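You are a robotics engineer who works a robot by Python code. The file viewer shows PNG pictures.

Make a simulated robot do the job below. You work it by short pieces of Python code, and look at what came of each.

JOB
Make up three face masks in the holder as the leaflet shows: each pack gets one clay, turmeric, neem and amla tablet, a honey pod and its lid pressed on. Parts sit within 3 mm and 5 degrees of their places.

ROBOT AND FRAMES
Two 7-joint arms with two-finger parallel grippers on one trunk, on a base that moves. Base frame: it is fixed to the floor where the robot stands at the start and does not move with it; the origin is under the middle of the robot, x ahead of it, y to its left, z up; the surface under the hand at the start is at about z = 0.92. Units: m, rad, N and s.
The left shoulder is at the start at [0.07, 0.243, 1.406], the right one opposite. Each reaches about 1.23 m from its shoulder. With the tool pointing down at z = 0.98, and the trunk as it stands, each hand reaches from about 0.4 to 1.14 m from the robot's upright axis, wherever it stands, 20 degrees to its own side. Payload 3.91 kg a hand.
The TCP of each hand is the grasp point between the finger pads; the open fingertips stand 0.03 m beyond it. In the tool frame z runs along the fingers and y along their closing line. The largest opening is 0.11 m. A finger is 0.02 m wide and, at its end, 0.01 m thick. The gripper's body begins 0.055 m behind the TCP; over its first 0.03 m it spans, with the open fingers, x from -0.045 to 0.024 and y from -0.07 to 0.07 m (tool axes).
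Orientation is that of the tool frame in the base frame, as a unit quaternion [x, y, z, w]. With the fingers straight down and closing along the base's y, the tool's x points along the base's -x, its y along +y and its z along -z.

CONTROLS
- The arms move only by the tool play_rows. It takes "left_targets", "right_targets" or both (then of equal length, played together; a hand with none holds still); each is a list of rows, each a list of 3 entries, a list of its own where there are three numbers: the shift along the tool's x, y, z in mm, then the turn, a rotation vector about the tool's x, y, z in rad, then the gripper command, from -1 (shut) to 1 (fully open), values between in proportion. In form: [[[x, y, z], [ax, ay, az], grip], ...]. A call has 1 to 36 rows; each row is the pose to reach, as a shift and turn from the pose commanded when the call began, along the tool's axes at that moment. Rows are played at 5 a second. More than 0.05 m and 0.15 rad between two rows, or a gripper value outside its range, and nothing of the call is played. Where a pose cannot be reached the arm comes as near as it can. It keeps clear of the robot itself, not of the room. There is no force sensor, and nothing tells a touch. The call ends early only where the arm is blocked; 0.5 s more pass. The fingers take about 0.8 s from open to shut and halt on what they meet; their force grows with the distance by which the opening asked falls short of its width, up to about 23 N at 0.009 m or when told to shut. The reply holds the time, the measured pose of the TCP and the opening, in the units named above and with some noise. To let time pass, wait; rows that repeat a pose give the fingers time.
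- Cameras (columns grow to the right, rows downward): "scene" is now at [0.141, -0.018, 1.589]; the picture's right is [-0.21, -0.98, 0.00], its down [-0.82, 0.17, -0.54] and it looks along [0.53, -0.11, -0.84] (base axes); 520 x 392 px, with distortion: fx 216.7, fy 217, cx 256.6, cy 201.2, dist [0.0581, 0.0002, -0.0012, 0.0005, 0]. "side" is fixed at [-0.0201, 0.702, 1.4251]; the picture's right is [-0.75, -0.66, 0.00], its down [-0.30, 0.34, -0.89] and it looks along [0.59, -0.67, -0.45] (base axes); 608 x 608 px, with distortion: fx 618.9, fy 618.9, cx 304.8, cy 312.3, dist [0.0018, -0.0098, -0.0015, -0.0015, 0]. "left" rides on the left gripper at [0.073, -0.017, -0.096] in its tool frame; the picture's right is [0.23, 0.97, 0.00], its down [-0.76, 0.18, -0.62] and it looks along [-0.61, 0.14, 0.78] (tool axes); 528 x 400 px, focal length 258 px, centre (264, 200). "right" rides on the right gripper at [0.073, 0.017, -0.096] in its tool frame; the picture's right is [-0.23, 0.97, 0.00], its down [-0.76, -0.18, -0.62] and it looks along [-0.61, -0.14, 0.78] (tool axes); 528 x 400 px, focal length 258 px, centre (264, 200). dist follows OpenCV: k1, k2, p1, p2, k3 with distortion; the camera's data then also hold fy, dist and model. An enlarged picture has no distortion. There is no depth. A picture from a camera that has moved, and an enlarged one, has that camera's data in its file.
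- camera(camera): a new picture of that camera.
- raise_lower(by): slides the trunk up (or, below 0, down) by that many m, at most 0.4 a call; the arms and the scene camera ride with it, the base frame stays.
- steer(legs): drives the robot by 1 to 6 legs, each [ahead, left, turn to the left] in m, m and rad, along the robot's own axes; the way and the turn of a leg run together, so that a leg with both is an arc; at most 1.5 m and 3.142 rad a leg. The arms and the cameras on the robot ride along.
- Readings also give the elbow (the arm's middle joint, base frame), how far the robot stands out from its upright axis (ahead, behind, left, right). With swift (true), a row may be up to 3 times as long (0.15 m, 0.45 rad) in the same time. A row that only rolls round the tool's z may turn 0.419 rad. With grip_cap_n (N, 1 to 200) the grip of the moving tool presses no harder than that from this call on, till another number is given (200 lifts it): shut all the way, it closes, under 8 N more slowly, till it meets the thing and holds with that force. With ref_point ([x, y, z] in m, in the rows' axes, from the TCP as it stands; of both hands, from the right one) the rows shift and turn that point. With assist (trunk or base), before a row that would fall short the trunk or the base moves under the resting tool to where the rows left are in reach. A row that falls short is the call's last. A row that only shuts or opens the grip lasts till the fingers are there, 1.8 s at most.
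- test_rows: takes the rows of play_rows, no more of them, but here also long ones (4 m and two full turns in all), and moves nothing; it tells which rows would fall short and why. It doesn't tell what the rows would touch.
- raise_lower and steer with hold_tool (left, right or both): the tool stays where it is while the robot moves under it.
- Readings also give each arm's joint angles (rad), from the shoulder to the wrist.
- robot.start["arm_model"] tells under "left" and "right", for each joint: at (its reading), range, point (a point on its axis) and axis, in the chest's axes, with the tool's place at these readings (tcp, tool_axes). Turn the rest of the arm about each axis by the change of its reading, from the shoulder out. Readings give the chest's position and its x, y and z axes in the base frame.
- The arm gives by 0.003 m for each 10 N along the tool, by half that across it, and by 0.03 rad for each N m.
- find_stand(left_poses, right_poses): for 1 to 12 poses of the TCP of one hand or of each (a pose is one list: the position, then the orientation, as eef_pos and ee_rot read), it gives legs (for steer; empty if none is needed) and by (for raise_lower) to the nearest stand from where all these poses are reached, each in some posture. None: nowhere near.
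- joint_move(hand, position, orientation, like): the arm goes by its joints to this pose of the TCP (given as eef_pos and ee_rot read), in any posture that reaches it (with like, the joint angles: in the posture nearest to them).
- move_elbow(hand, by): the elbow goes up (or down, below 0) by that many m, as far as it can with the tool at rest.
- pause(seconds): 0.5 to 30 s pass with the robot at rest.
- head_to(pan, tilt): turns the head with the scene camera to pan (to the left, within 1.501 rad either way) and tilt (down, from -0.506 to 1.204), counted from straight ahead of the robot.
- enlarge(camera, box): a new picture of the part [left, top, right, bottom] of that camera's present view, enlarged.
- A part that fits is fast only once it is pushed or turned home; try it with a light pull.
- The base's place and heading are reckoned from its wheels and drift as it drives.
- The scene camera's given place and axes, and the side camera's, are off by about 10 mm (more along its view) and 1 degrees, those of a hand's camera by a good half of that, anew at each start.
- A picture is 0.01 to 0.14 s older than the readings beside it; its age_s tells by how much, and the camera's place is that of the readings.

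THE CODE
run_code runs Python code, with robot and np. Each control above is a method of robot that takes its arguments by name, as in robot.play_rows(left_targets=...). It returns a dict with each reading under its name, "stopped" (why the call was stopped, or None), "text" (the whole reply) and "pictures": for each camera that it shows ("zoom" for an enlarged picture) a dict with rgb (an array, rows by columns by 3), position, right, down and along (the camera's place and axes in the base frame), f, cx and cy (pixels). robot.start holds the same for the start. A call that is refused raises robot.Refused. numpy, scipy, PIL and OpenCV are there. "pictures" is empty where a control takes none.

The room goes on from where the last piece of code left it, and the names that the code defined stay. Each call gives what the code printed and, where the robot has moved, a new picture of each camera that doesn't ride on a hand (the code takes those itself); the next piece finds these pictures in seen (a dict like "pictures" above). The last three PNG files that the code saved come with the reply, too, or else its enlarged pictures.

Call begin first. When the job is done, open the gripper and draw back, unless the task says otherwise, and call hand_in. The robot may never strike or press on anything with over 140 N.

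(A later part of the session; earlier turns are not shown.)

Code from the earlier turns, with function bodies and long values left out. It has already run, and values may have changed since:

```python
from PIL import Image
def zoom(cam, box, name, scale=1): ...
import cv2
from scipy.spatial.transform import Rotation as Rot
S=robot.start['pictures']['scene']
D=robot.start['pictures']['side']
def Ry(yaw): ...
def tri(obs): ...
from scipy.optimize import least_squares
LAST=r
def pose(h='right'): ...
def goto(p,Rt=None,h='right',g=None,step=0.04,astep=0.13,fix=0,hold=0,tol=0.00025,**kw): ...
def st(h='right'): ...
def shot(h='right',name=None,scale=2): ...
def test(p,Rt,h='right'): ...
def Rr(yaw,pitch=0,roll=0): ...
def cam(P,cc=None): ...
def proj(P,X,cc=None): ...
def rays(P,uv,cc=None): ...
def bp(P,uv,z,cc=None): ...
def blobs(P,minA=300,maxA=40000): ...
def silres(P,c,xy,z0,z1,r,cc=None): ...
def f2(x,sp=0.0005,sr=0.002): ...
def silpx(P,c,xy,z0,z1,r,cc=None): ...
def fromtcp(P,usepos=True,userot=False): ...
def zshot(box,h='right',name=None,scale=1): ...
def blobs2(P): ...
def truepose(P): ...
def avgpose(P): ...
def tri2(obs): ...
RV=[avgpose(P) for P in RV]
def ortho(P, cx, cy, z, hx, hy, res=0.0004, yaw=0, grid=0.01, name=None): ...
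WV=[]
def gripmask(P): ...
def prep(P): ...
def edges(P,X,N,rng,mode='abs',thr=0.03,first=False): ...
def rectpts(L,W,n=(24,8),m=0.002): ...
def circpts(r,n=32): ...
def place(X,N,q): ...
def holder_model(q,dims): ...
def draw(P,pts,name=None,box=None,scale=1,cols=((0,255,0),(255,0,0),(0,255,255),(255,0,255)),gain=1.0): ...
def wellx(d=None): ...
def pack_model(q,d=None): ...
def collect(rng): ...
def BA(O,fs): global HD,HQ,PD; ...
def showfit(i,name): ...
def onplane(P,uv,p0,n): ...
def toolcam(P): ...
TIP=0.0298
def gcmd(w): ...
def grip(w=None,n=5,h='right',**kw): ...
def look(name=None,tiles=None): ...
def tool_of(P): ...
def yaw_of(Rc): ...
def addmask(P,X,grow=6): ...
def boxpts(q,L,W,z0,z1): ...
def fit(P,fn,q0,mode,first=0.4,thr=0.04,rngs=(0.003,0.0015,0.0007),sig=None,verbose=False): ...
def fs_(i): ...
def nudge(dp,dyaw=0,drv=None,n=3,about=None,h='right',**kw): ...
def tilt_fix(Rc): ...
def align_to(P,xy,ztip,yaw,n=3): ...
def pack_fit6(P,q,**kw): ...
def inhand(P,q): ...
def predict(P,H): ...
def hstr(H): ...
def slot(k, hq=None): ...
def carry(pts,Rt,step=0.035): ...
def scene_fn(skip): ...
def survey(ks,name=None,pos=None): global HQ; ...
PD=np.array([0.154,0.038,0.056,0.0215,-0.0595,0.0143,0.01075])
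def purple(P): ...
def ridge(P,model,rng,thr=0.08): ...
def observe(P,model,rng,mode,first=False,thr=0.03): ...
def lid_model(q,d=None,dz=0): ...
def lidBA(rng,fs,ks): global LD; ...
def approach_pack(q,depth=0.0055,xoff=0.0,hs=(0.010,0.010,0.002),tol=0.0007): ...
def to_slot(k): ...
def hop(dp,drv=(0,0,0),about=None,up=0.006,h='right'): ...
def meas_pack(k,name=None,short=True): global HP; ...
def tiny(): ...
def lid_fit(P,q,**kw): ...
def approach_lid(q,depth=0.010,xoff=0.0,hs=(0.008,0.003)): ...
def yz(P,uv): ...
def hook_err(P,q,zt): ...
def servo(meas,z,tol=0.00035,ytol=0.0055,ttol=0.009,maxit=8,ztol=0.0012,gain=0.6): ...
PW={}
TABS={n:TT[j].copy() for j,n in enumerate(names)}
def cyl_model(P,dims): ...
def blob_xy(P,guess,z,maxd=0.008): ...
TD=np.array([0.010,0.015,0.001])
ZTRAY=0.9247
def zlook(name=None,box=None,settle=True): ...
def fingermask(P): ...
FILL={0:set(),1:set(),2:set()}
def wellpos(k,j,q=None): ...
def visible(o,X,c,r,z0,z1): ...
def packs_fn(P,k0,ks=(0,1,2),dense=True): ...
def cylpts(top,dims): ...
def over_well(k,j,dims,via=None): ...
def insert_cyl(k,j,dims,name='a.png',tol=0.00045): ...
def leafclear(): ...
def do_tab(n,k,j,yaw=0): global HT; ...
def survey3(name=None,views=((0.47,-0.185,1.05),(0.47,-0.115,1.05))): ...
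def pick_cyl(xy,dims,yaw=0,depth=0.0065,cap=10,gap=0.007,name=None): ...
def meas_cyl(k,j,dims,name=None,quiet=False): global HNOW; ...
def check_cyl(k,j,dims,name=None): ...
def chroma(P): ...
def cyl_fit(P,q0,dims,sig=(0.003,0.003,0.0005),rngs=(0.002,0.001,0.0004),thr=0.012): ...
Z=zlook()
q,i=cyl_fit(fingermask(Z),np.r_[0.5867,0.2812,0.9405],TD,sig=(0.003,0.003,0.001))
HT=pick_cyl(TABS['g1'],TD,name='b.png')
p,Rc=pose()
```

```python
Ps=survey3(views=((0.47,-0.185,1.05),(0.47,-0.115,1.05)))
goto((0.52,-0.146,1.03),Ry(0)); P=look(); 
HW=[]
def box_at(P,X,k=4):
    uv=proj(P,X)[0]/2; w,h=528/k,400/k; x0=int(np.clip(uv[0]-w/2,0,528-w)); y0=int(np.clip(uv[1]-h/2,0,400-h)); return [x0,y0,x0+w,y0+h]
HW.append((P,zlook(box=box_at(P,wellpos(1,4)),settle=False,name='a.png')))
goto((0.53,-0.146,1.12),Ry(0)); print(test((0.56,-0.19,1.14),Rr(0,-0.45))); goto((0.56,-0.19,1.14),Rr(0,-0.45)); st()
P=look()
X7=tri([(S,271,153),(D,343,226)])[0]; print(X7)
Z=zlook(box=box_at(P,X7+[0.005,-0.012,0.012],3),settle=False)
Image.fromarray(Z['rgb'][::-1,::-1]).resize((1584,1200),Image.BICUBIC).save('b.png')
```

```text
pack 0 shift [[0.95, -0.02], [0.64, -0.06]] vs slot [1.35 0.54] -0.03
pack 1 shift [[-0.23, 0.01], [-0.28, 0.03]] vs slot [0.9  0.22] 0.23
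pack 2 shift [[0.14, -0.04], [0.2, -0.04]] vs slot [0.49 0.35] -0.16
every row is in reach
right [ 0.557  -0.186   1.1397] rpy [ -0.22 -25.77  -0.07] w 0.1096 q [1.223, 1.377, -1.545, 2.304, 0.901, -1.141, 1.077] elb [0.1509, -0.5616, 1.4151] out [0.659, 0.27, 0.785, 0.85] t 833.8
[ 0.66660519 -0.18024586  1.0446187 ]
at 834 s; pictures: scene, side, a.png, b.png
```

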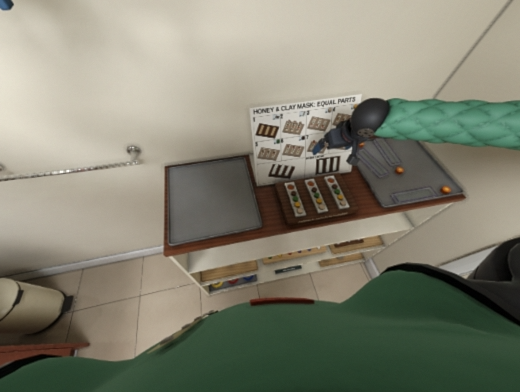

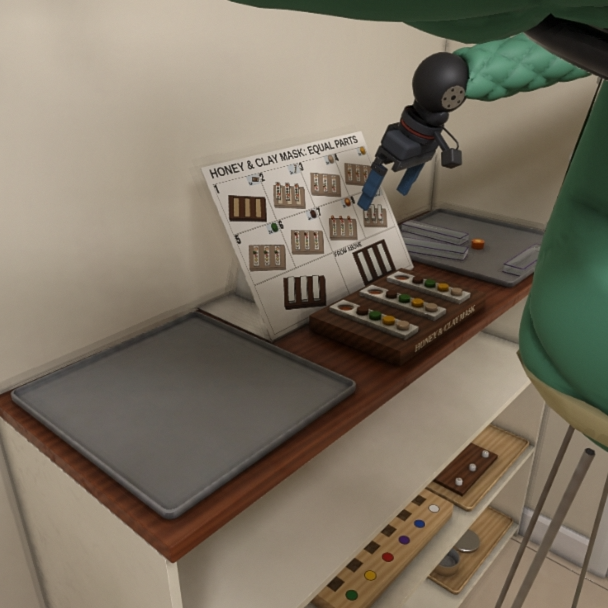

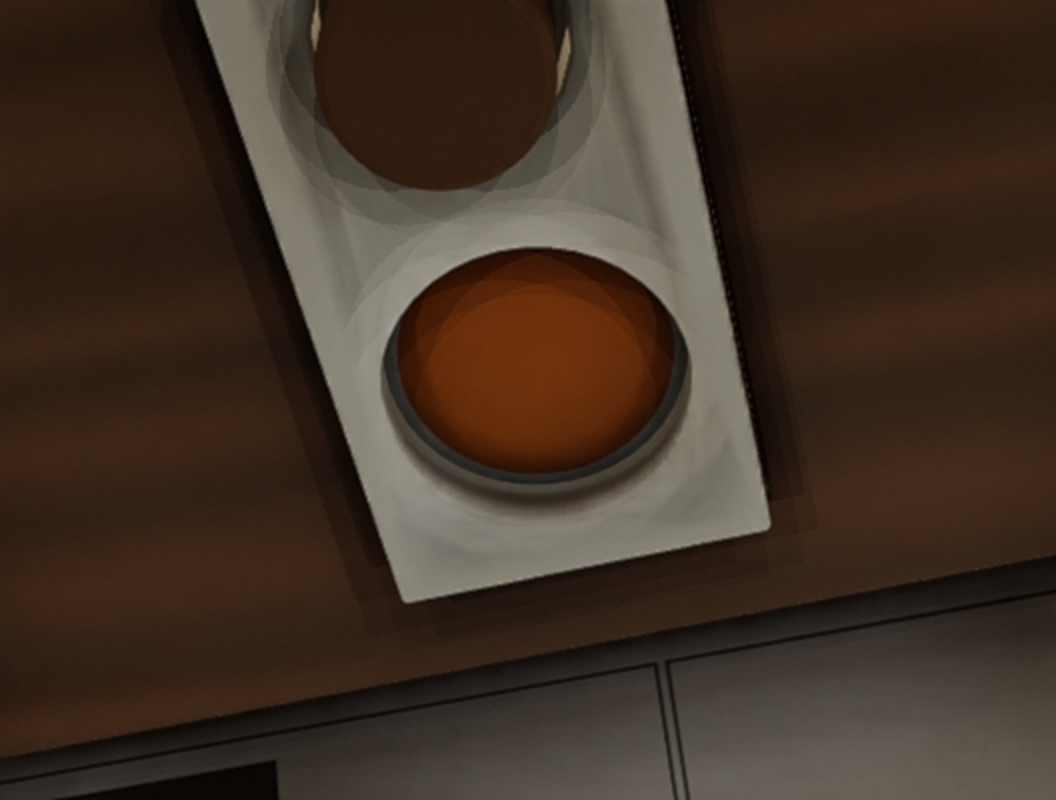

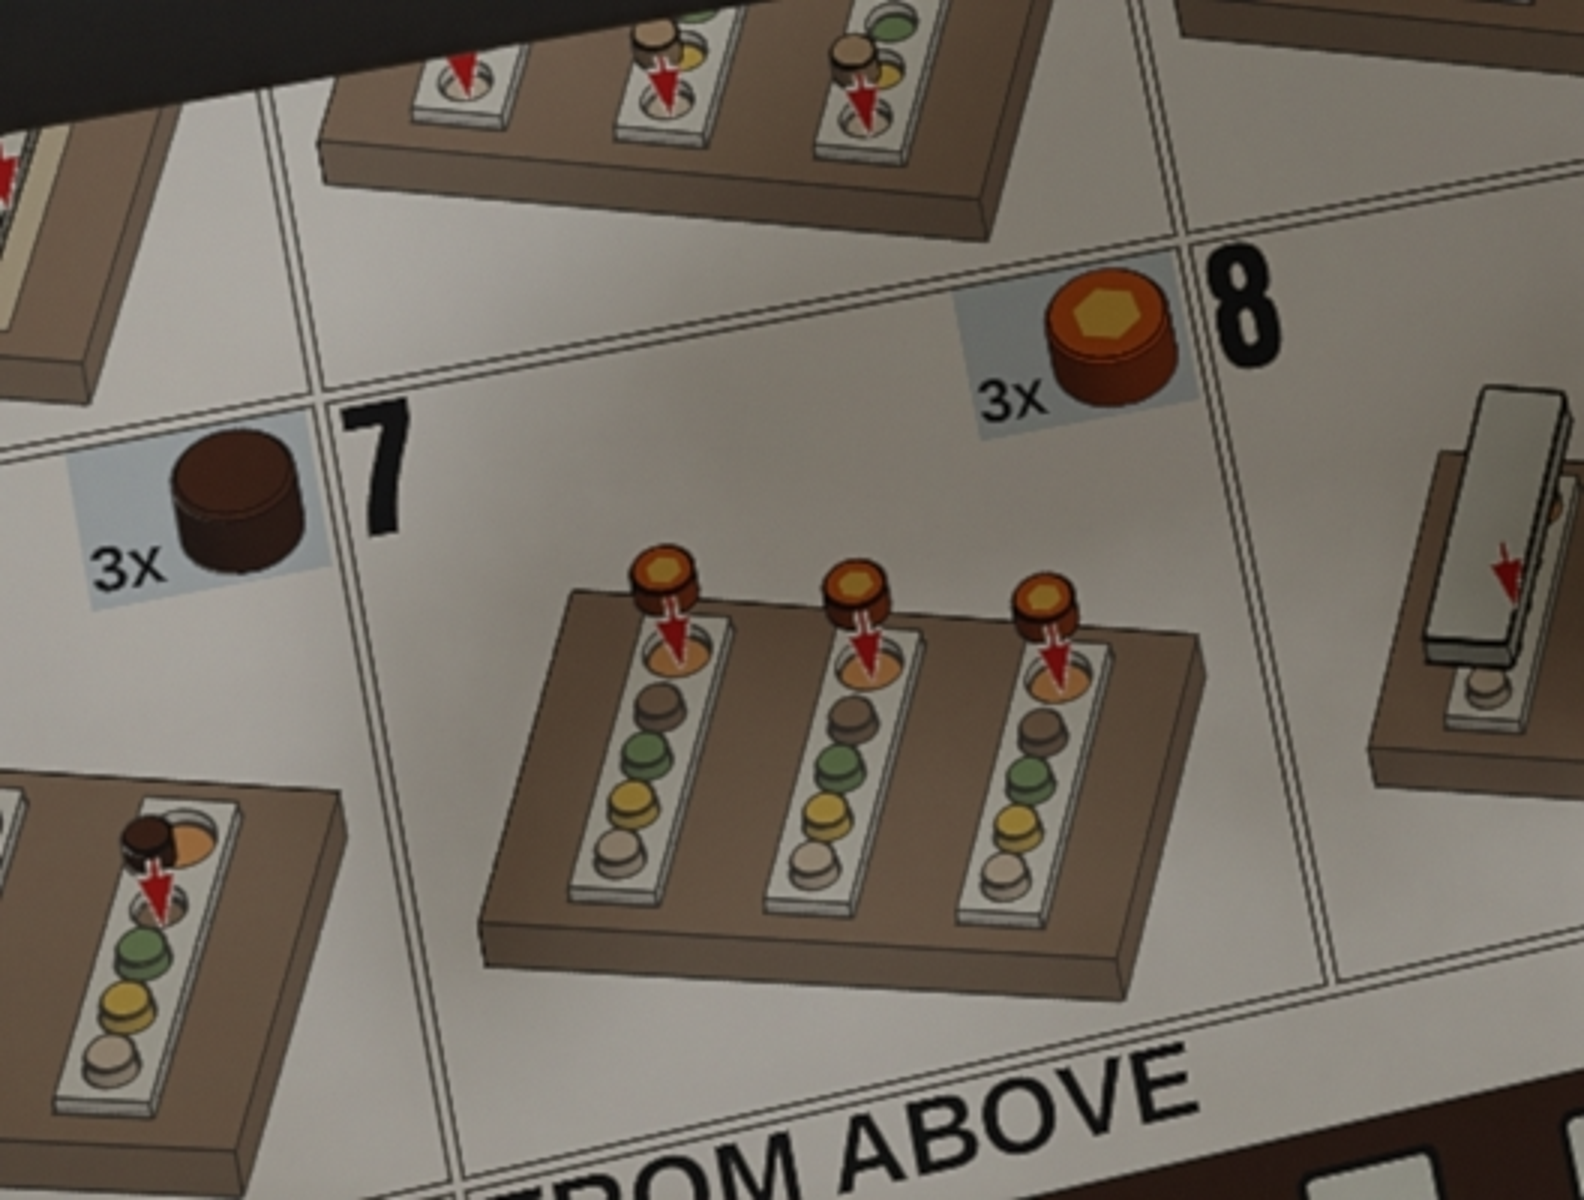

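```python
P,Z=HW[0]
def packs_fn(P,k0,ks=(0,1,2),honey=True):
    o=cam(P)[0]; Xs=[];Ns=[]
    for k in ks:
        X,N=rectpts(PD[0],PD[1],n=(50,20) if k==k0 else (30,14)); X,N=place(X,-N,PW[k]); X=[X];N=[N]
        if honey and 4 not in FILL[k]:
            a,b=circpts(PD[5],60); a,b=place(a+[PD[2],0,0],b,PW[k]); v=o[:2]-wellpos(k,4)[:2]; m=b[:,:2]@v/np.linalg.norm(v)>0.3
            X.append(a[m]);N.append(b[m])
        X=np.concatenate(X);N=np.concatenate(N); keep=np.ones(len(X),bool)
        for j in FILL[k]: keep&=visible(o,X,wellpos(k,j),(PD[5] if j==4 else PD[6])+0.001,0,PW[k][2]+0.0085)
        Xs.append(X[keep]);Ns.append(N[keep])
    Rm=Rot.from_euler('z',-PW[k0][3]); X=Rm.apply(np.concatenate(Xs)-PW[k0][:3]); N=Rm.apply(np.concatenate(Ns))
    return lambda q: place(X,N,q)
h,a=fit(P,packs_fn(P,1,honey=False),np.r_[PW[1],0,0],'bright',sig=[0.002,0.002,0.0015,0.005,0.002,0.002]); print(h,fs_(a))
h2,b=fit(Z,packs_fn(Z,1,(1,),honey=False),h,'bright',rngs=(0.001,0.0004),sig=[0.001,0.0005,0.0002,0.002,0.0005,0.0005]); print(h2,fs_(b))
def hw(x):
    X,N=circpts(x[2],90); m=N[:,0]<-0.15; return place(X[m]+[x[0],x[1],0],N[m],h2)
x,i=fit(Z,hw,[0.056,0,0.0145],'bright',rngs=(0.001,0.0004),sig=[0.002,0.001,0.001]); print(x,fs_(i))
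X,N=circpts(x[2],60); Xf=place(X+[x[0],0,-0.007],N,h2)[0]
draw(Z,[b['uv'],i['m'],proj(Z,Xf)],'a.png',scale=2.5,gain=1.6)
goto((0.52,-0.2,1.12),Ry(0)); goto((0.52,-0.45,1.08),Ry(0))
PODS={'p2':np.array([0.5486,-0.5493]),'p3':np.array([0.419,-0.6652]),'p1':np.array([0.734,-0.4632])}
grip(0.036); t=PODS['p2']; goto((t[0],t[1],1.03),Ry(0)); goto((t[0],t[1],0.94+TIP+0.015),Ry(0),step=0.02)
Z=zlook(box=[190,75,322,175]); xy=blob_xy(Z,t,0.932); PODD=np.array([0.014,0.015,0.001])
q,i=cyl_fit(fingermask(Z),np.r_[xy,ZTRAY+0.015],PODD,sig=(0.003,0.003,0.003),rngs=(0.002,0.001,0.0006)); print(q,fs_(i))
draw(Z,[i['uv'],i['m']],'b.png',scale=2.5,gain=1.3)
```

```text
[ 0.49182186 -0.14596038  0.95768262  0.00047045 -0.00153097  0.00128768] n174 inl174 med0.12
[ 0.49171272 -0.14592     0.9577215   0.00050079 -0.00153205  0.00127714] n57 inl57 med0.06
[ 0.05611264 -0.00009118  0.01469675] n40 inl40 med0.07
[ 0.547995   -0.54724002  0.94222375] n77 inl71 med0.42
at 846 s; pictures: scene, side, a.png, b.png
```

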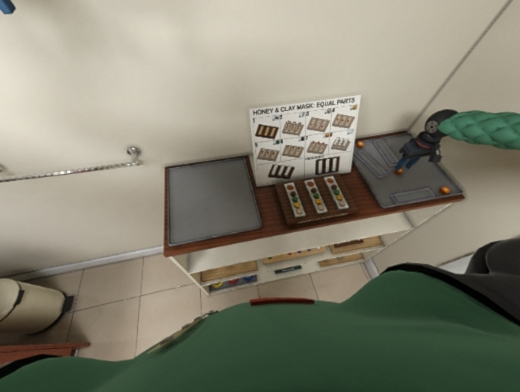

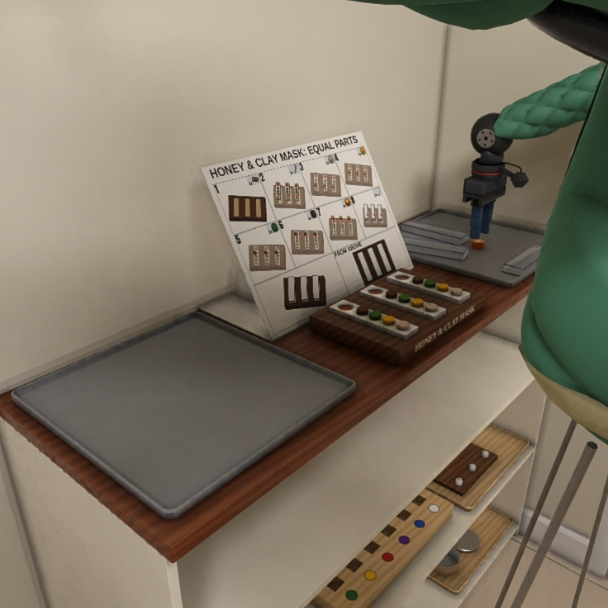

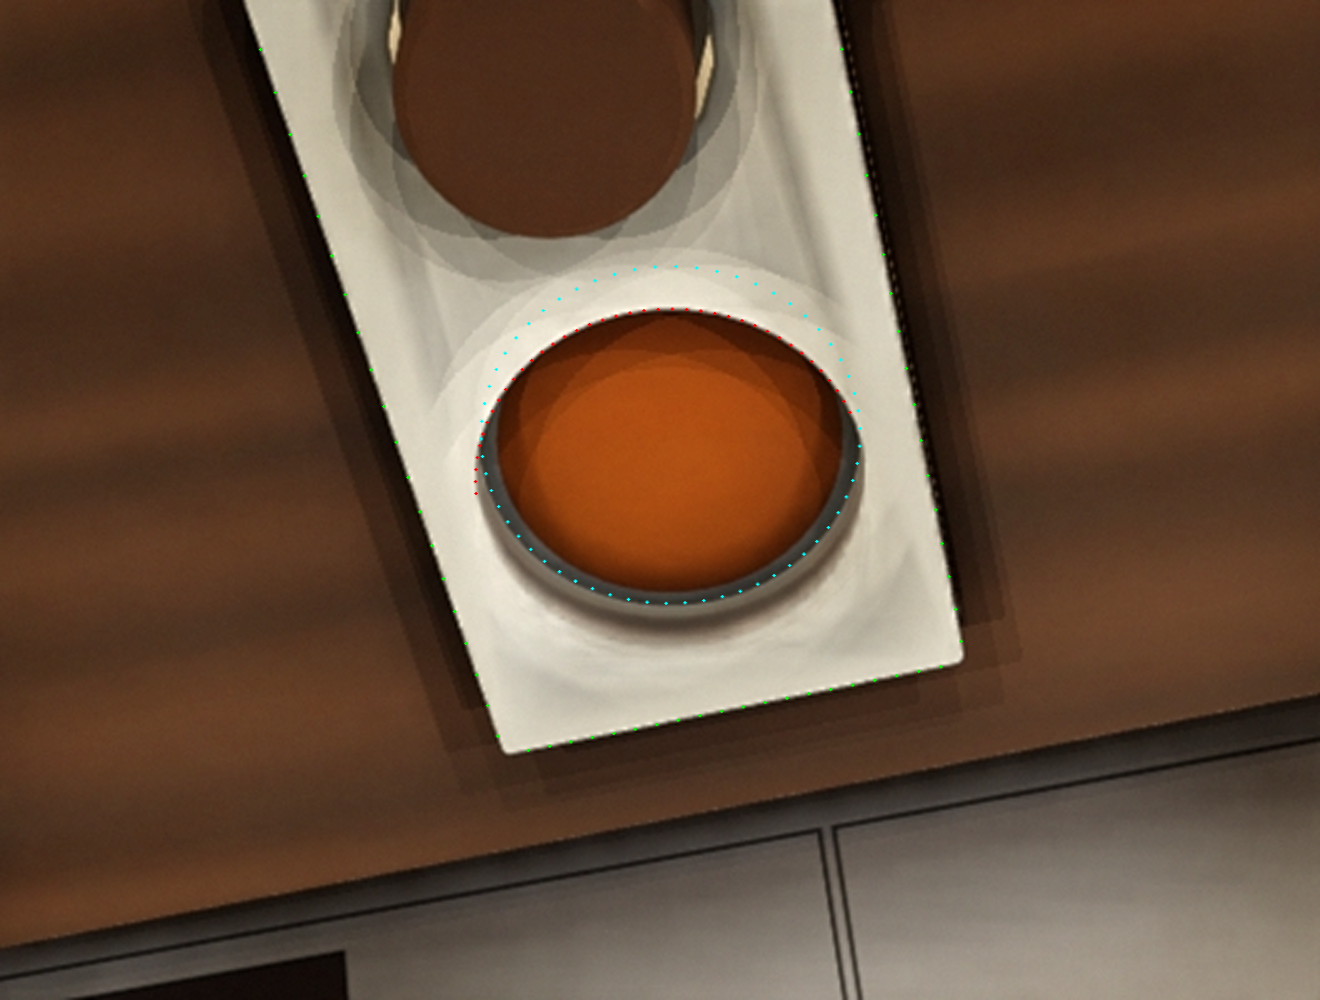

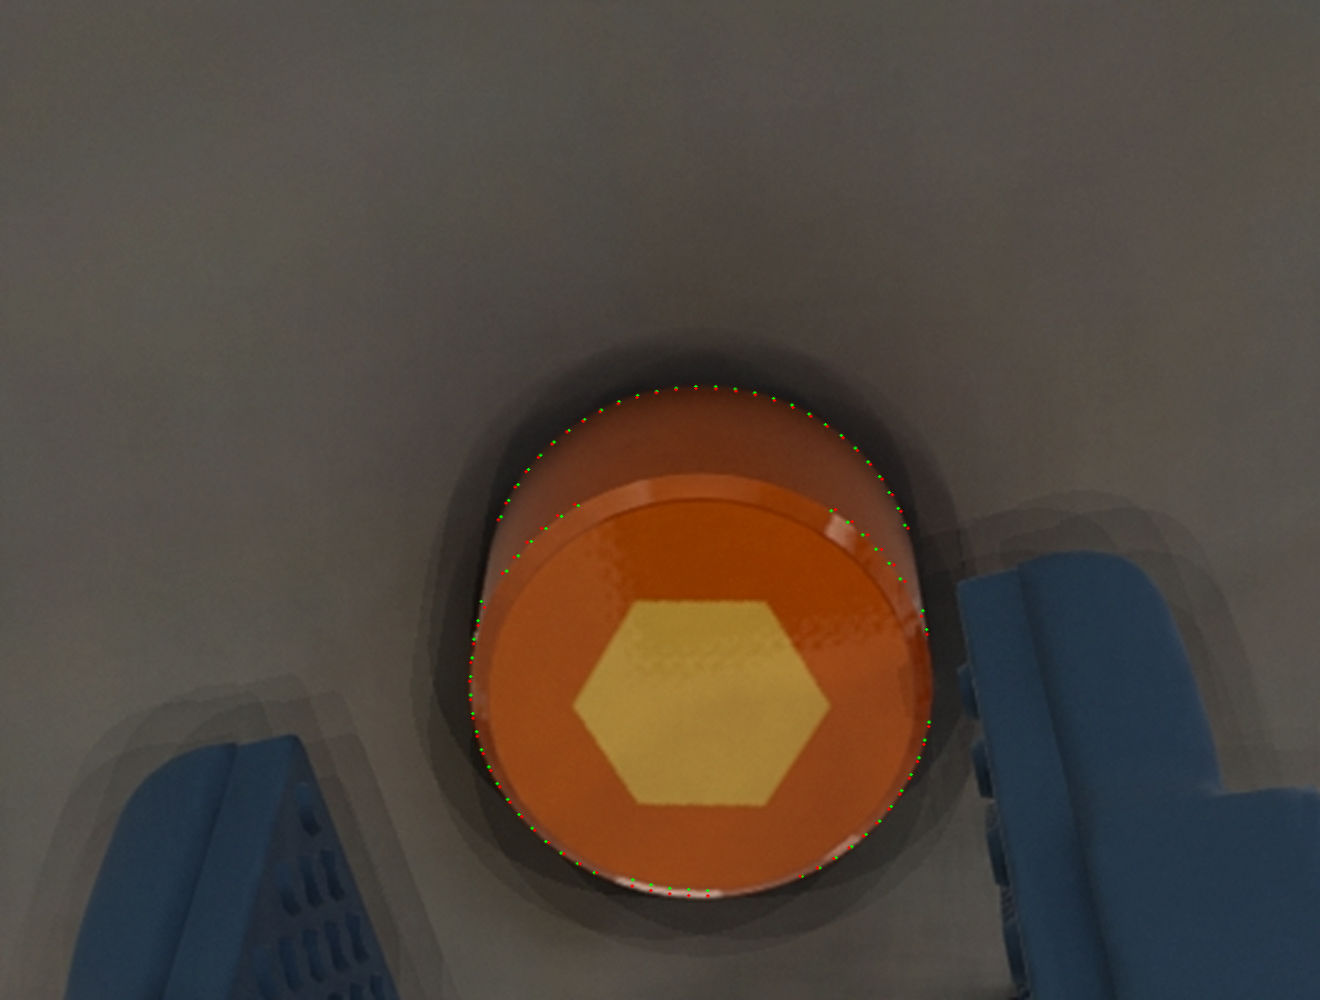

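```python
PD[5]=0.0148; PD[2]=0.0562
q=np.r_[q[:2],q[2]]; dims=np.array([0.014,0.0155,0.0012])
for it in range(4):
    fn=cyl_model(Z,dims); fn.c=q[:2].copy(); idx,uv,n2=observe(fingermask(Z),fn(q),0.0005,'abs',0.35,0.012)
    def f(x):
        g=cyl_model(Z,(0.014,x[3],0.0012)); g.c=fn.c
        return ((proj(Z,g(x[:3])[0][idx])-uv)*n2).sum(1)
    s_=least_squares(f,np.r_[q,dims[1]],loss='cauchy',f_scale=0.3,x_scale=0.001); print(s_.x,np.median(np.abs(s_.fun)),len(idx)); q=s_.x[:3]; dims[1]=s_.x[3]
def hexang(P,c,z):
    im=ortho(P,c[0],c[1],z,0.0125,0.0125,res=0.0001,grid=0).astype(np.float32)
    r_=im[...,1]/(im[...,0]+5); m=(r_>0.66).astype(np.uint8); yy,xx=np.mgrid[:250,:250]; m&=((yy-124.5)**2+(xx-124.5)**2<110**2)
    cs,_=cv2.findContours(cv2.morphologyEx(m,cv2.MORPH_OPEN,np.ones((5,5),np.uint8)),cv2.RETR_EXTERNAL,cv2.CHAIN_APPROX_NONE); c_=max(cs,key=cv2.contourArea)
    mm=np.zeros_like(m); cv2.drawContours(mm,[c_],-1,1,-1); v,u=np.nonzero(mm); X=-(v-124.5); Y=-(u-124.5); cx_,cy_=X.mean(),Y.mean(); w=(X-cx_)+1j*(Y-cy_)
    a=np.angle((w**6).sum())/6   # direction of a corner, from +x
    return (np.degrees(a)-90+30)%60-30, c+np.array([cx_,cy_])*0.0001, len(v)/100
print('p2',hexang(Z,q[:2],q[2]))
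for n,Pv in [('p3',RV[4]),('p3',RV[3]),('p1',RV[0]),('p1',WV[0]),('p2',RV[2])]: print(n,hexang(Pv,PODS[n],0.9395))
```

```text
[ 0.5484511  -0.5473732   0.94179826  0.01635375] 0.10411926592356158 94
[ 0.54844029 -0.54736987  0.94182118  0.01633315] 0.08367887971342468 94
[ 0.54844099 -0.54736945  0.94182052  0.01633612] 0.062156117211580736 94
[ 0.54844108 -0.54737004  0.94181949  0.01633391] 0.06641020018489113 94
p2 (np.float64(-13.873244927077252), array([ 0.54843171, -0.54739608]), 151.82)
p3 (np.float64(2.5754294016313395), array([ 0.41943175, -0.66605234]), 154.78)
p3 (np.float64(2.465928263423038), array([ 0.41910945, -0.6661266 ]), 155.21)
p1 (np.float64(26.530526930617313), array([ 0.73345776, -0.4625207 ]), 166.83)
p1 (np.float64(26.35911514940787), array([ 0.73368497, -0.46239582]), 161.35)
p2 (np.float64(-14.18175697766678), array([ 0.54918135, -0.54856842]), 156.0)
at 846 s; pictures: none, as the robot has not moved
```

```python
PODD=np.array([0.014,0.016,0.00105])
PODS={'p2':np.array([0.5484,-0.5477]),'p3':np.array([0.4193,-0.6661]),'p1':np.array([0.7336,-0.4625])}
def over_well(k,j,dims,via=None,dyaw=0):
    w=wellpos(k,j); p,Rc=pose(); Rt=Ry(PW[k][3]+dyaw); off=Rt.apply(HT*[1,1,0])
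    goto((p[0],p[1],1.04),Rc)
    for v in(via or []): goto(v,Rt)
    goto((w[0]-off[0],w[1]-off[1],1.035),Rt); goto((w[0]-off[0],w[1]-off[1],w[2]+dims[1]+HT[2]+0.010),Rt,step=0.02)
def held_hex():
    Z=zlook(); p,Rc=tool_of(Z); top=p+Rc.apply(HT); a=hexang(Z,top[:2],top[2]); r=(a[0]-np.degrees(yaw_of(Rc))+30)%60-30
    print('  hexagon in hand',round(r,1),'area',a[2]); return np.radians(r)
p,Rc=pose(); goto((p[0],p[1],1.02),Rc)
HT=pick_cyl(PODS['p2'],PODD,yaw=np.radians(-14),depth=0.0075,cap=8,name='b.png'); hx=held_hex()
over_well(0,4,PODD,via=[(0.52,-0.35,1.04)],dyaw=-hx); st(); print(leafclear())
e=meas_cyl(0,4,PODD,'a.png')
```

```text
pick [ 0.5488 -0.5472  0.9414] n99 inl97 med0.09 [ 0.4 -0.  -7.2] [-0.09 -0.19  0.11]
  pick [ 0.5482 -0.5477  0.9414] n100 inl96 med0.08 [  0.3  -0.6 -10.3] [-0.09 -0.17  0.05]
  pick [ 0.5485 -0.5474  0.9415] n91 inl82 med0.15 [0.2 0.9 1.1] [-0.12 -0.16  0.1 ]
  pick [ 0.5495 -0.5479  0.9407] n87 inl76 med0.13 [ 0.3  0.3 -1.3] [-0.06 -0.19  0.16]
  pick [ 0.5494 -0.5477  0.9412] n90 inl80 med0.18 [ 1.  -0.1 -0.3] [-0.11 -0.14  0.08]
  held w 0.027 [-0.96  0.2  22.56] [-0.24  0.15 22.31] n65 inl58 med0.27
  hexagon in hand -0.3 area 154.43
right [ 0.5495 -0.0647  1.0066] rpy [-0.11 -0.11  0.11] w 0.027 q [0.967, 1.026, -1.412, 2.1, 1.112, -1.414, 1.082] elb [0.2816, -0.4826, 1.2951] out [0.659, 0.27, 0.787, 0.771] t 867.9
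0.199
  t868 err [-0.09 -3.27 11.12] wide [-0.17 -3.3  11.09] | inl 54 191/192 35/35 | slip [ 0.03  0.07 -0.09]
at 868 s; pictures: scene, side, b.png, a.png
```

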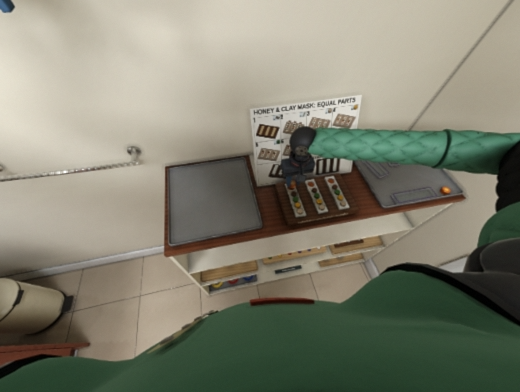

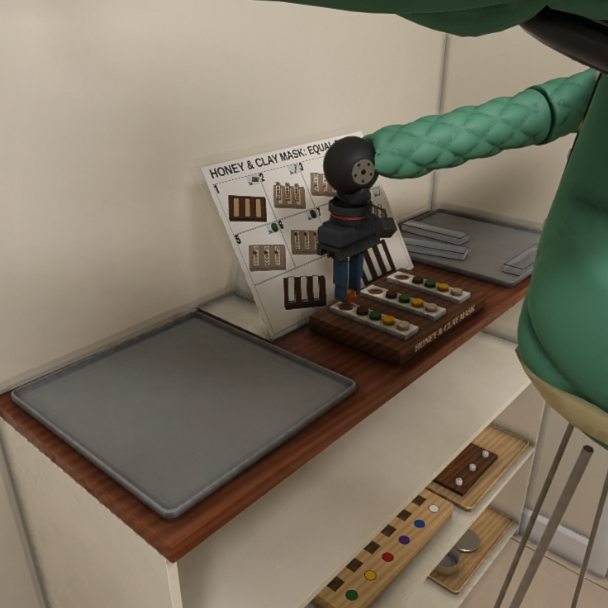

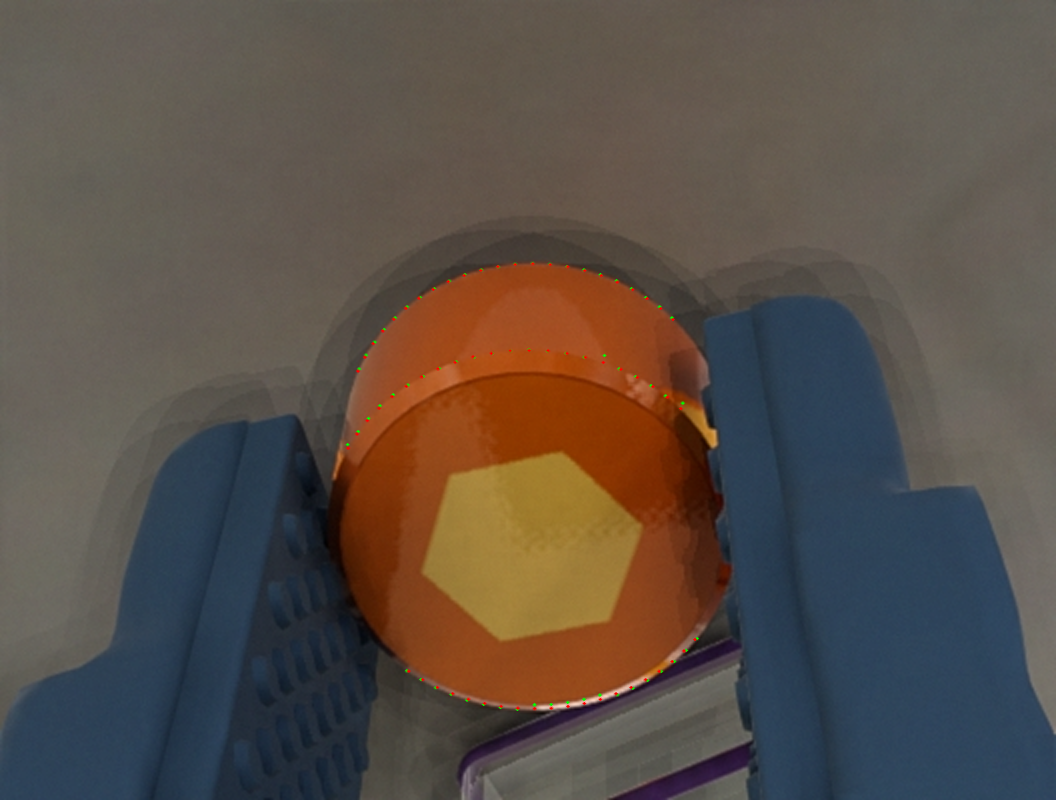

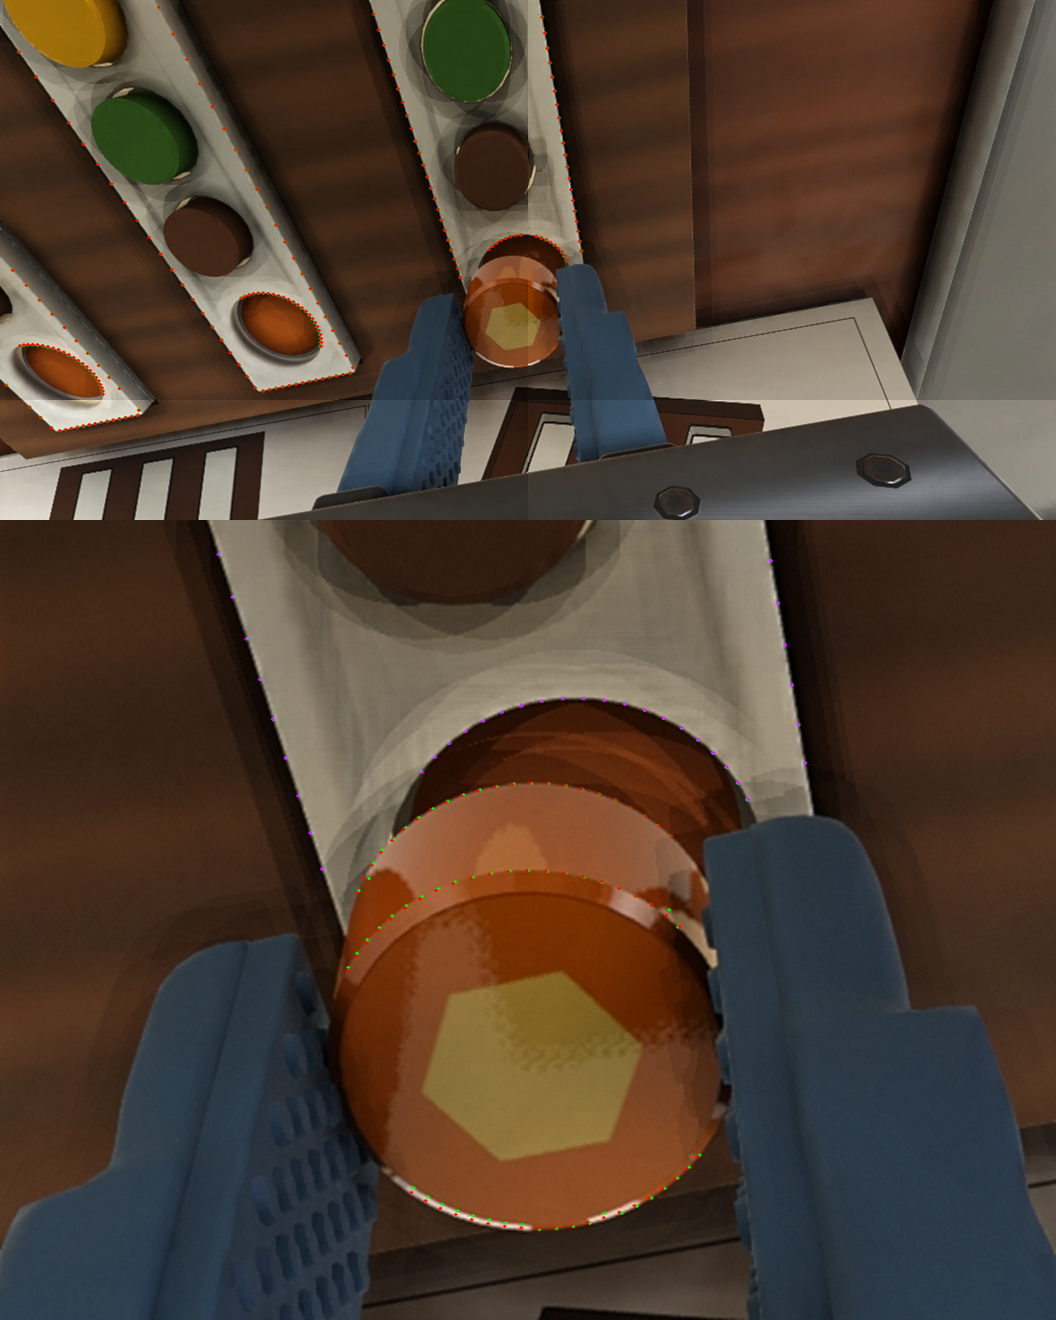

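```python
insert_cyl(0,4,PODD,name='c.png')
def do_pod(n,k,yaw):
    global HT
    print('==',n,k); t=PODS[n]
    p,Rc=pose(); goto((p[0],p[1],1.04),Rc); goto((0.52,-0.38,1.05),Ry(0)); goto((min(t[0],0.62),max(t[1],-0.6),1.04),Ry(yaw)); goto((t[0]-(0.01 if t[0]>0.7 else 0),t[1],1.035),Ry(yaw),step=0.03); st()
    HT=pick_cyl(t,PODD,yaw=yaw,depth=0.0075,cap=8,name='b.png'); st(); hx=held_hex()
    p,Rc=pose(); goto((min(p[0],0.72),p[1],1.04),Rc,step=0.02); goto((min(p[0],0.58),max(p[1],-0.55),1.04),Rc)
    over_well(k,4,PODD,via=[(0.52,-0.38,1.04)],dyaw=-hx); st()
    return insert_cyl(k,4,PODD)
do_pod('p3',1,np.radians(2.5))
```

```text
t869 err [-0.06 -3.24 11.11] wide [-0.14 -3.28 11.08] | inl 54 191/192 35/35 | slip [ 0.04  0.07 -0.11]
  t870 err [ 0.88 -0.28  3.41] wide [ 0.8  -0.32  3.36] | inl 63 157/159 35/35 | slip [ 0.17  0.08 -0.41]
  t872 err [-0.09 -0.28  1.74] wide [-0.09 -0.29  1.7 ] | inl 60 146/146 15/15 | slip [ 0.15  0.09 -0.38]
  t873 err [ 0.94  1.37 -1.22] wide [ 0.76  1.35 -1.29] | inl 63 139/141 20/21 | slip [ 0.11  0.06 -0.32]
  t875 err [-0.33  0.43 -7.44] wide [-0.42  0.44 -7.5 ] | inl 37 145/149 25/25 | slip [ 0.05  0.08 -0.25]
  SEATED 0 4 [-0.18  0.52  8.12] n44 inl43 med0.15 179/184
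== p3 1
right [ 0.4207 -0.6651  1.0325] rpy [0.   0.11 2.64] w 0.0353 q [0.803, 1.71, -1.375, 1.618, 1.653, -0.997, -0.152] elb [-0.0016, -0.5819, 1.4957] out [0.659, 0.27, 0.782, 0.925] t 884.5
  pick [ 0.419  -0.6642  0.9415] n101 inl99 med0.12 [-0.7  0.8 -6.8] [-0.31  0.14  0.19]
  pick [ 0.4188 -0.664   0.941 ] n101 inl99 med0.08 [  0.4   0.7 -10.7] [-0.34  0.1   0.27]
  pick [ 0.4188 -0.6644  0.9407] n94 inl81 med0.29 [ 1.   1.2 -1.2] [-0.3   0.19  0.22]
  pick [ 0.4194 -0.664   0.9405] n91 inl87 med0.41 [ 0.5  0.6 -1.7] [-0.32  0.15  0.18]
  pick [ 0.4188 -0.6648  0.9406] n95 inl88 med0.28 [-0.5  0.5  0.4] [-0.34  0.15  0.24]
  held w 0.0269 [ 0.43  0.2  21.91] [ 1.    0.14 21.47] n64 inl60 med0.49
right [ 0.4186 -0.6643  0.9812] rpy [-0.   -0.11  2.29] w 0.0269 q [0.75, 1.656, -1.4, 1.567, 1.649, -0.916, -0.148] elb [0.018, -0.5819, 1.4741] out [0.659, 0.27, 0.783, 0.925] t 897.1
  hexagon in hand 0.4 area 154.17
right [ 0.5479 -0.1487  1.0007] rpy [ 0.   -0.23 -0.69] w 0.0269 q [0.841, 1.148, -1.258, 2.082, 1.134, -1.393, 0.939] elb [0.2175, -0.5202, 1.2972] out [0.659, 0.27, 0.784, 0.811] t 906.0
  t906 err [-0.95 -1.95  6.21] wide [-1.04 -1.96  6.14] | inl 51 150/154 31/31 | slip [-0.14 -0.17  0.7 ]
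  t908 err [ 0.86 -1.41  3.23] wide [ 0.77 -1.43  3.16] | inl 56 152/155 34/34 | slip [-0.15 -0.19  0.72]
  t910 err [0.58 0.61 3.34] wide [0.44 0.59 3.3 ] | inl 60 141/143 35/35 | slip [-0.21 -0.12  0.77]
  t911 err [ 0.58 -1.08  1.83] wide [ 0.46 -1.1   1.76] | inl 55 137/141 29/29 | slip [-0.19 -0.16  0.79]
  t912 err [ 0.08 -0.07  1.88] wide [ 0.   -0.06  1.84] | inl 61 134/137 16/16 | slip [-0.19 -0.1   0.69]
  t914 err [-0.47  0.   -2.35] wide [-0.7  -0.   -2.41] | inl 47 136/139 17/17 | slip [-0.15 -0.15  0.51]
  t916 err [ 0.6  -0.27 -6.39] wide [ 0.32 -0.27 -6.47] | inl 34 140/145 19/19 | slip [ 0.28 -0.32  0.15]
  SEATED 1 4 [ 0.08 -0.47  8.59] n42 inl42 med0.17 177/179
at 918 s; pictures: scene, side, c.png, b.png, a.png
```

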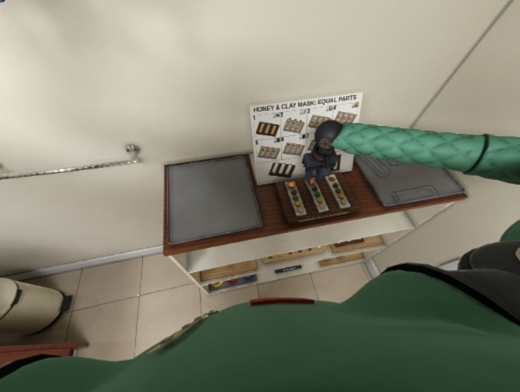

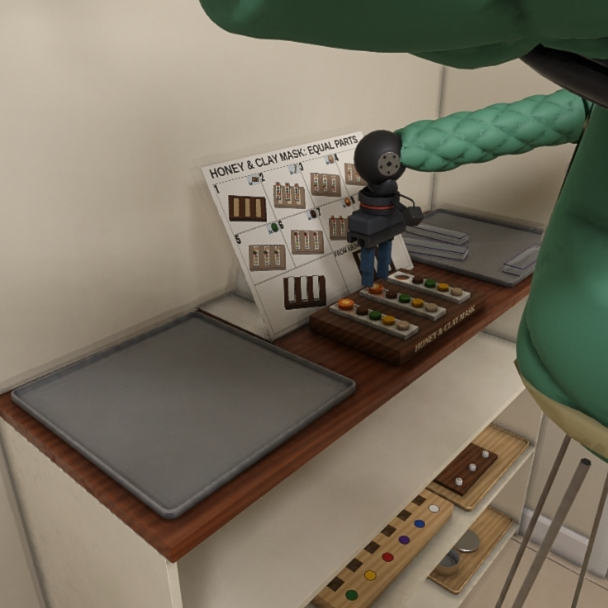

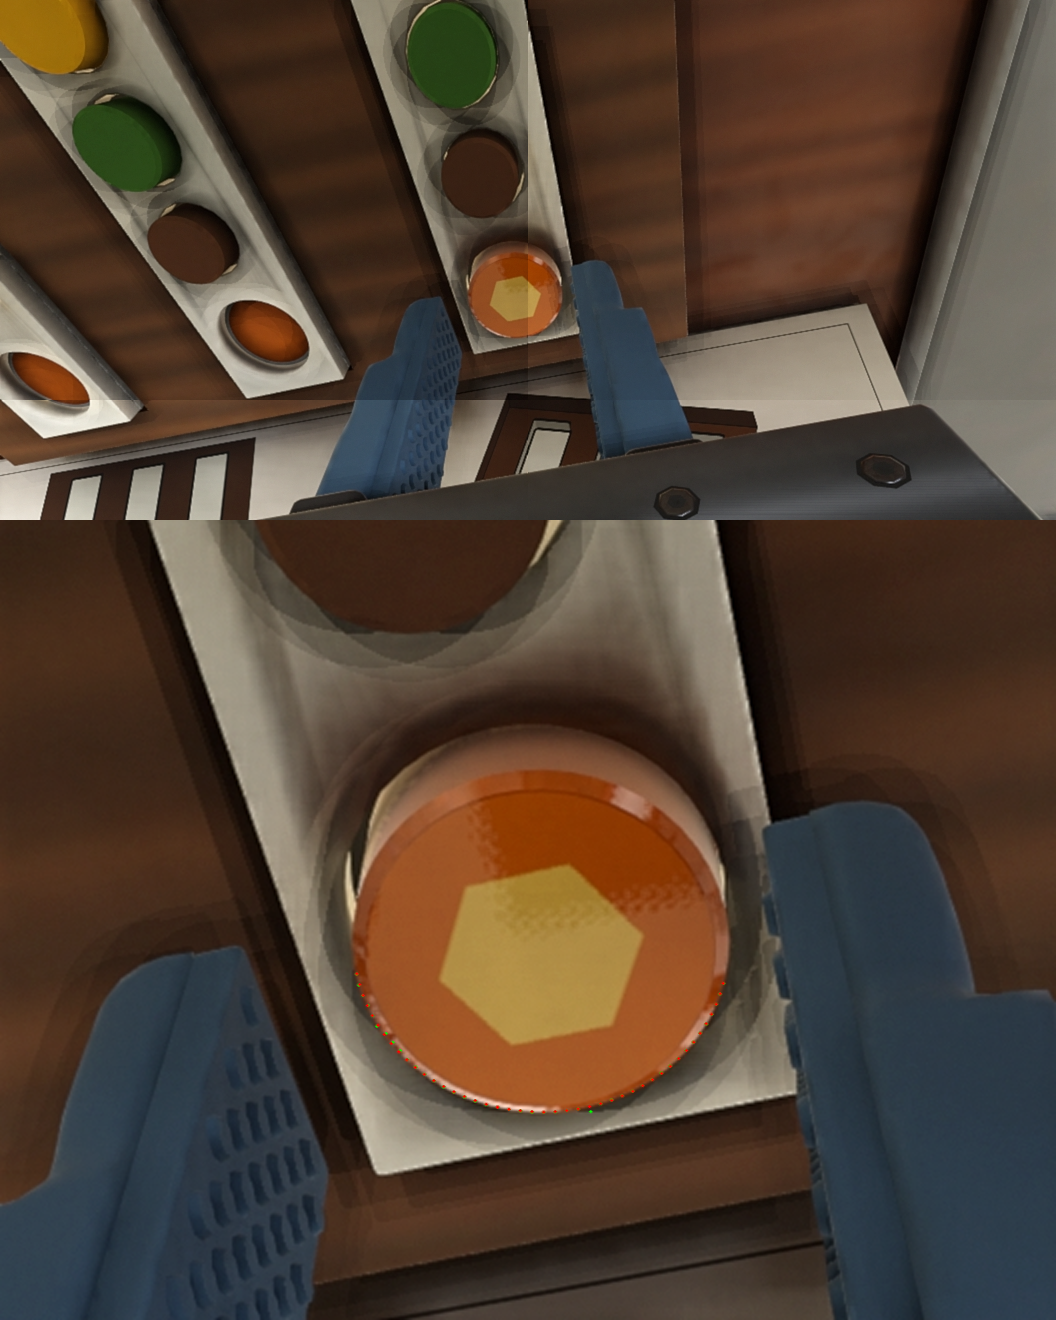

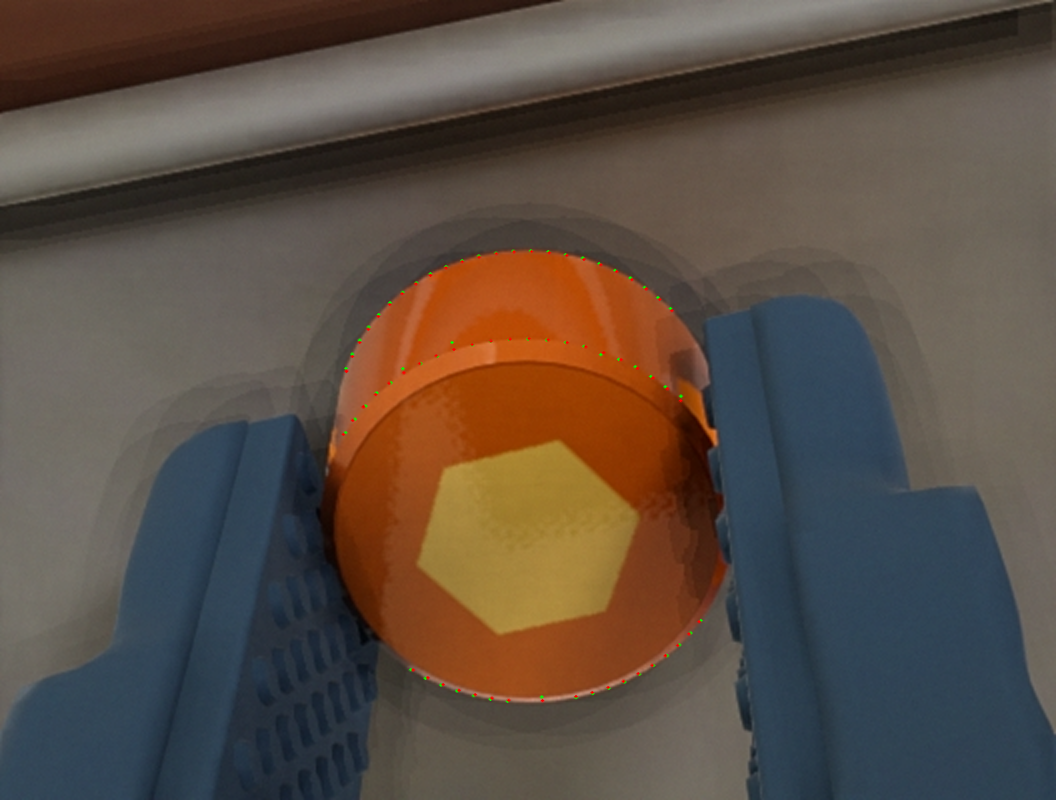

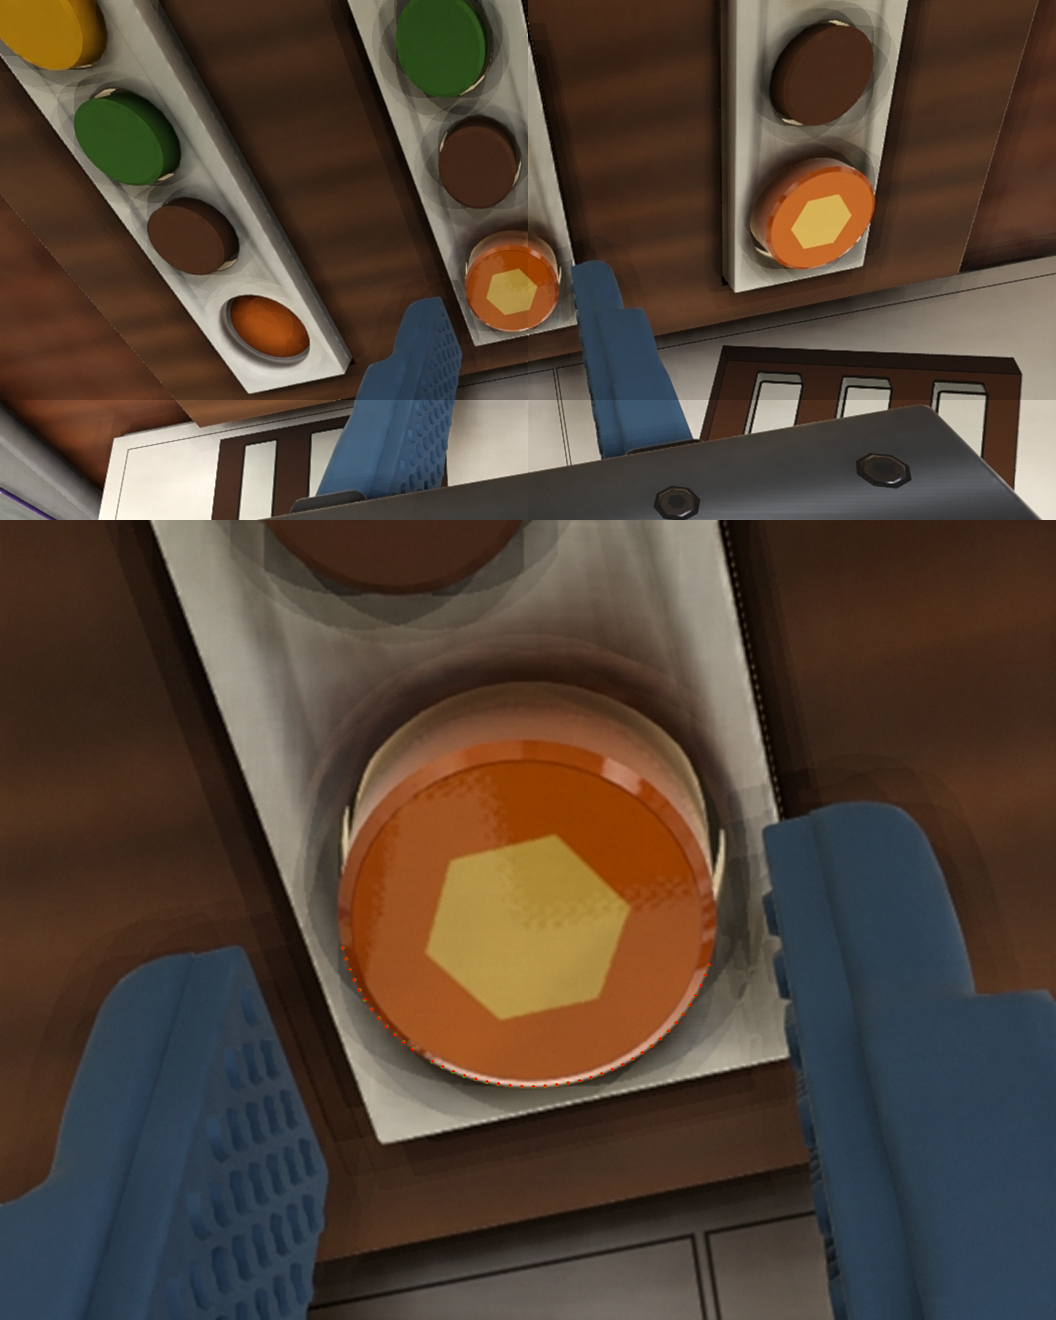

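```python
t=PODS['p1']; p,Rc=pose(); goto((p[0],p[1],1.04),Rc); goto((0.52,-0.38,1.05),Ry(0)); goto((0.62,t[1],1.04),Ry(0)); goto((t[0]-0.012,t[1],1.02),Ry(0),step=0.025,fix=1); st()
ext=LAST['stands out'][0]+LAST['robot x, y, heading'][0]-pose()[0][0]; print('reach ahead of TCP',ext,'margin at pod',0.792-t[0]-ext)
assert 0.792-t[0]-ext>0.008
HT=pick_cyl(t,PODD,yaw=0,depth=0.0075,cap=8,name='b.png'); st(); hx=held_hex()
p,Rc=pose(); goto((0.72,p[1],1.04),Rc,step=0.02); goto((0.58,p[1],1.04),Rc)
over_well(2,4,PODD,via=[(0.52,-0.38,1.04)],dyaw=-hx); st()
e=meas_cyl(2,4,PODD,'a.png')
```

```text
right [ 0.7221 -0.464   1.0204] rpy [0. 0. 0.] w 0.0349 q [0.941, 1.164, -1.155, 1.391, 1.363, -1.353, 0.201] elb [0.2263, -0.5237, 1.3287] out [0.823, 0.27, 0.784, 0.81] t 925.5
reach ahead of TCP 0.05179999999999996 margin at pod 0.00660000000000005
Traceback (most recent call last):
  File "code70", line 4, in <module>
    assert 0.792-t[0]-ext>0.008
           ^^^^^^^^^^^^^^^^^^^^
AssertionError
at 926 s; pictures: scene, side
```

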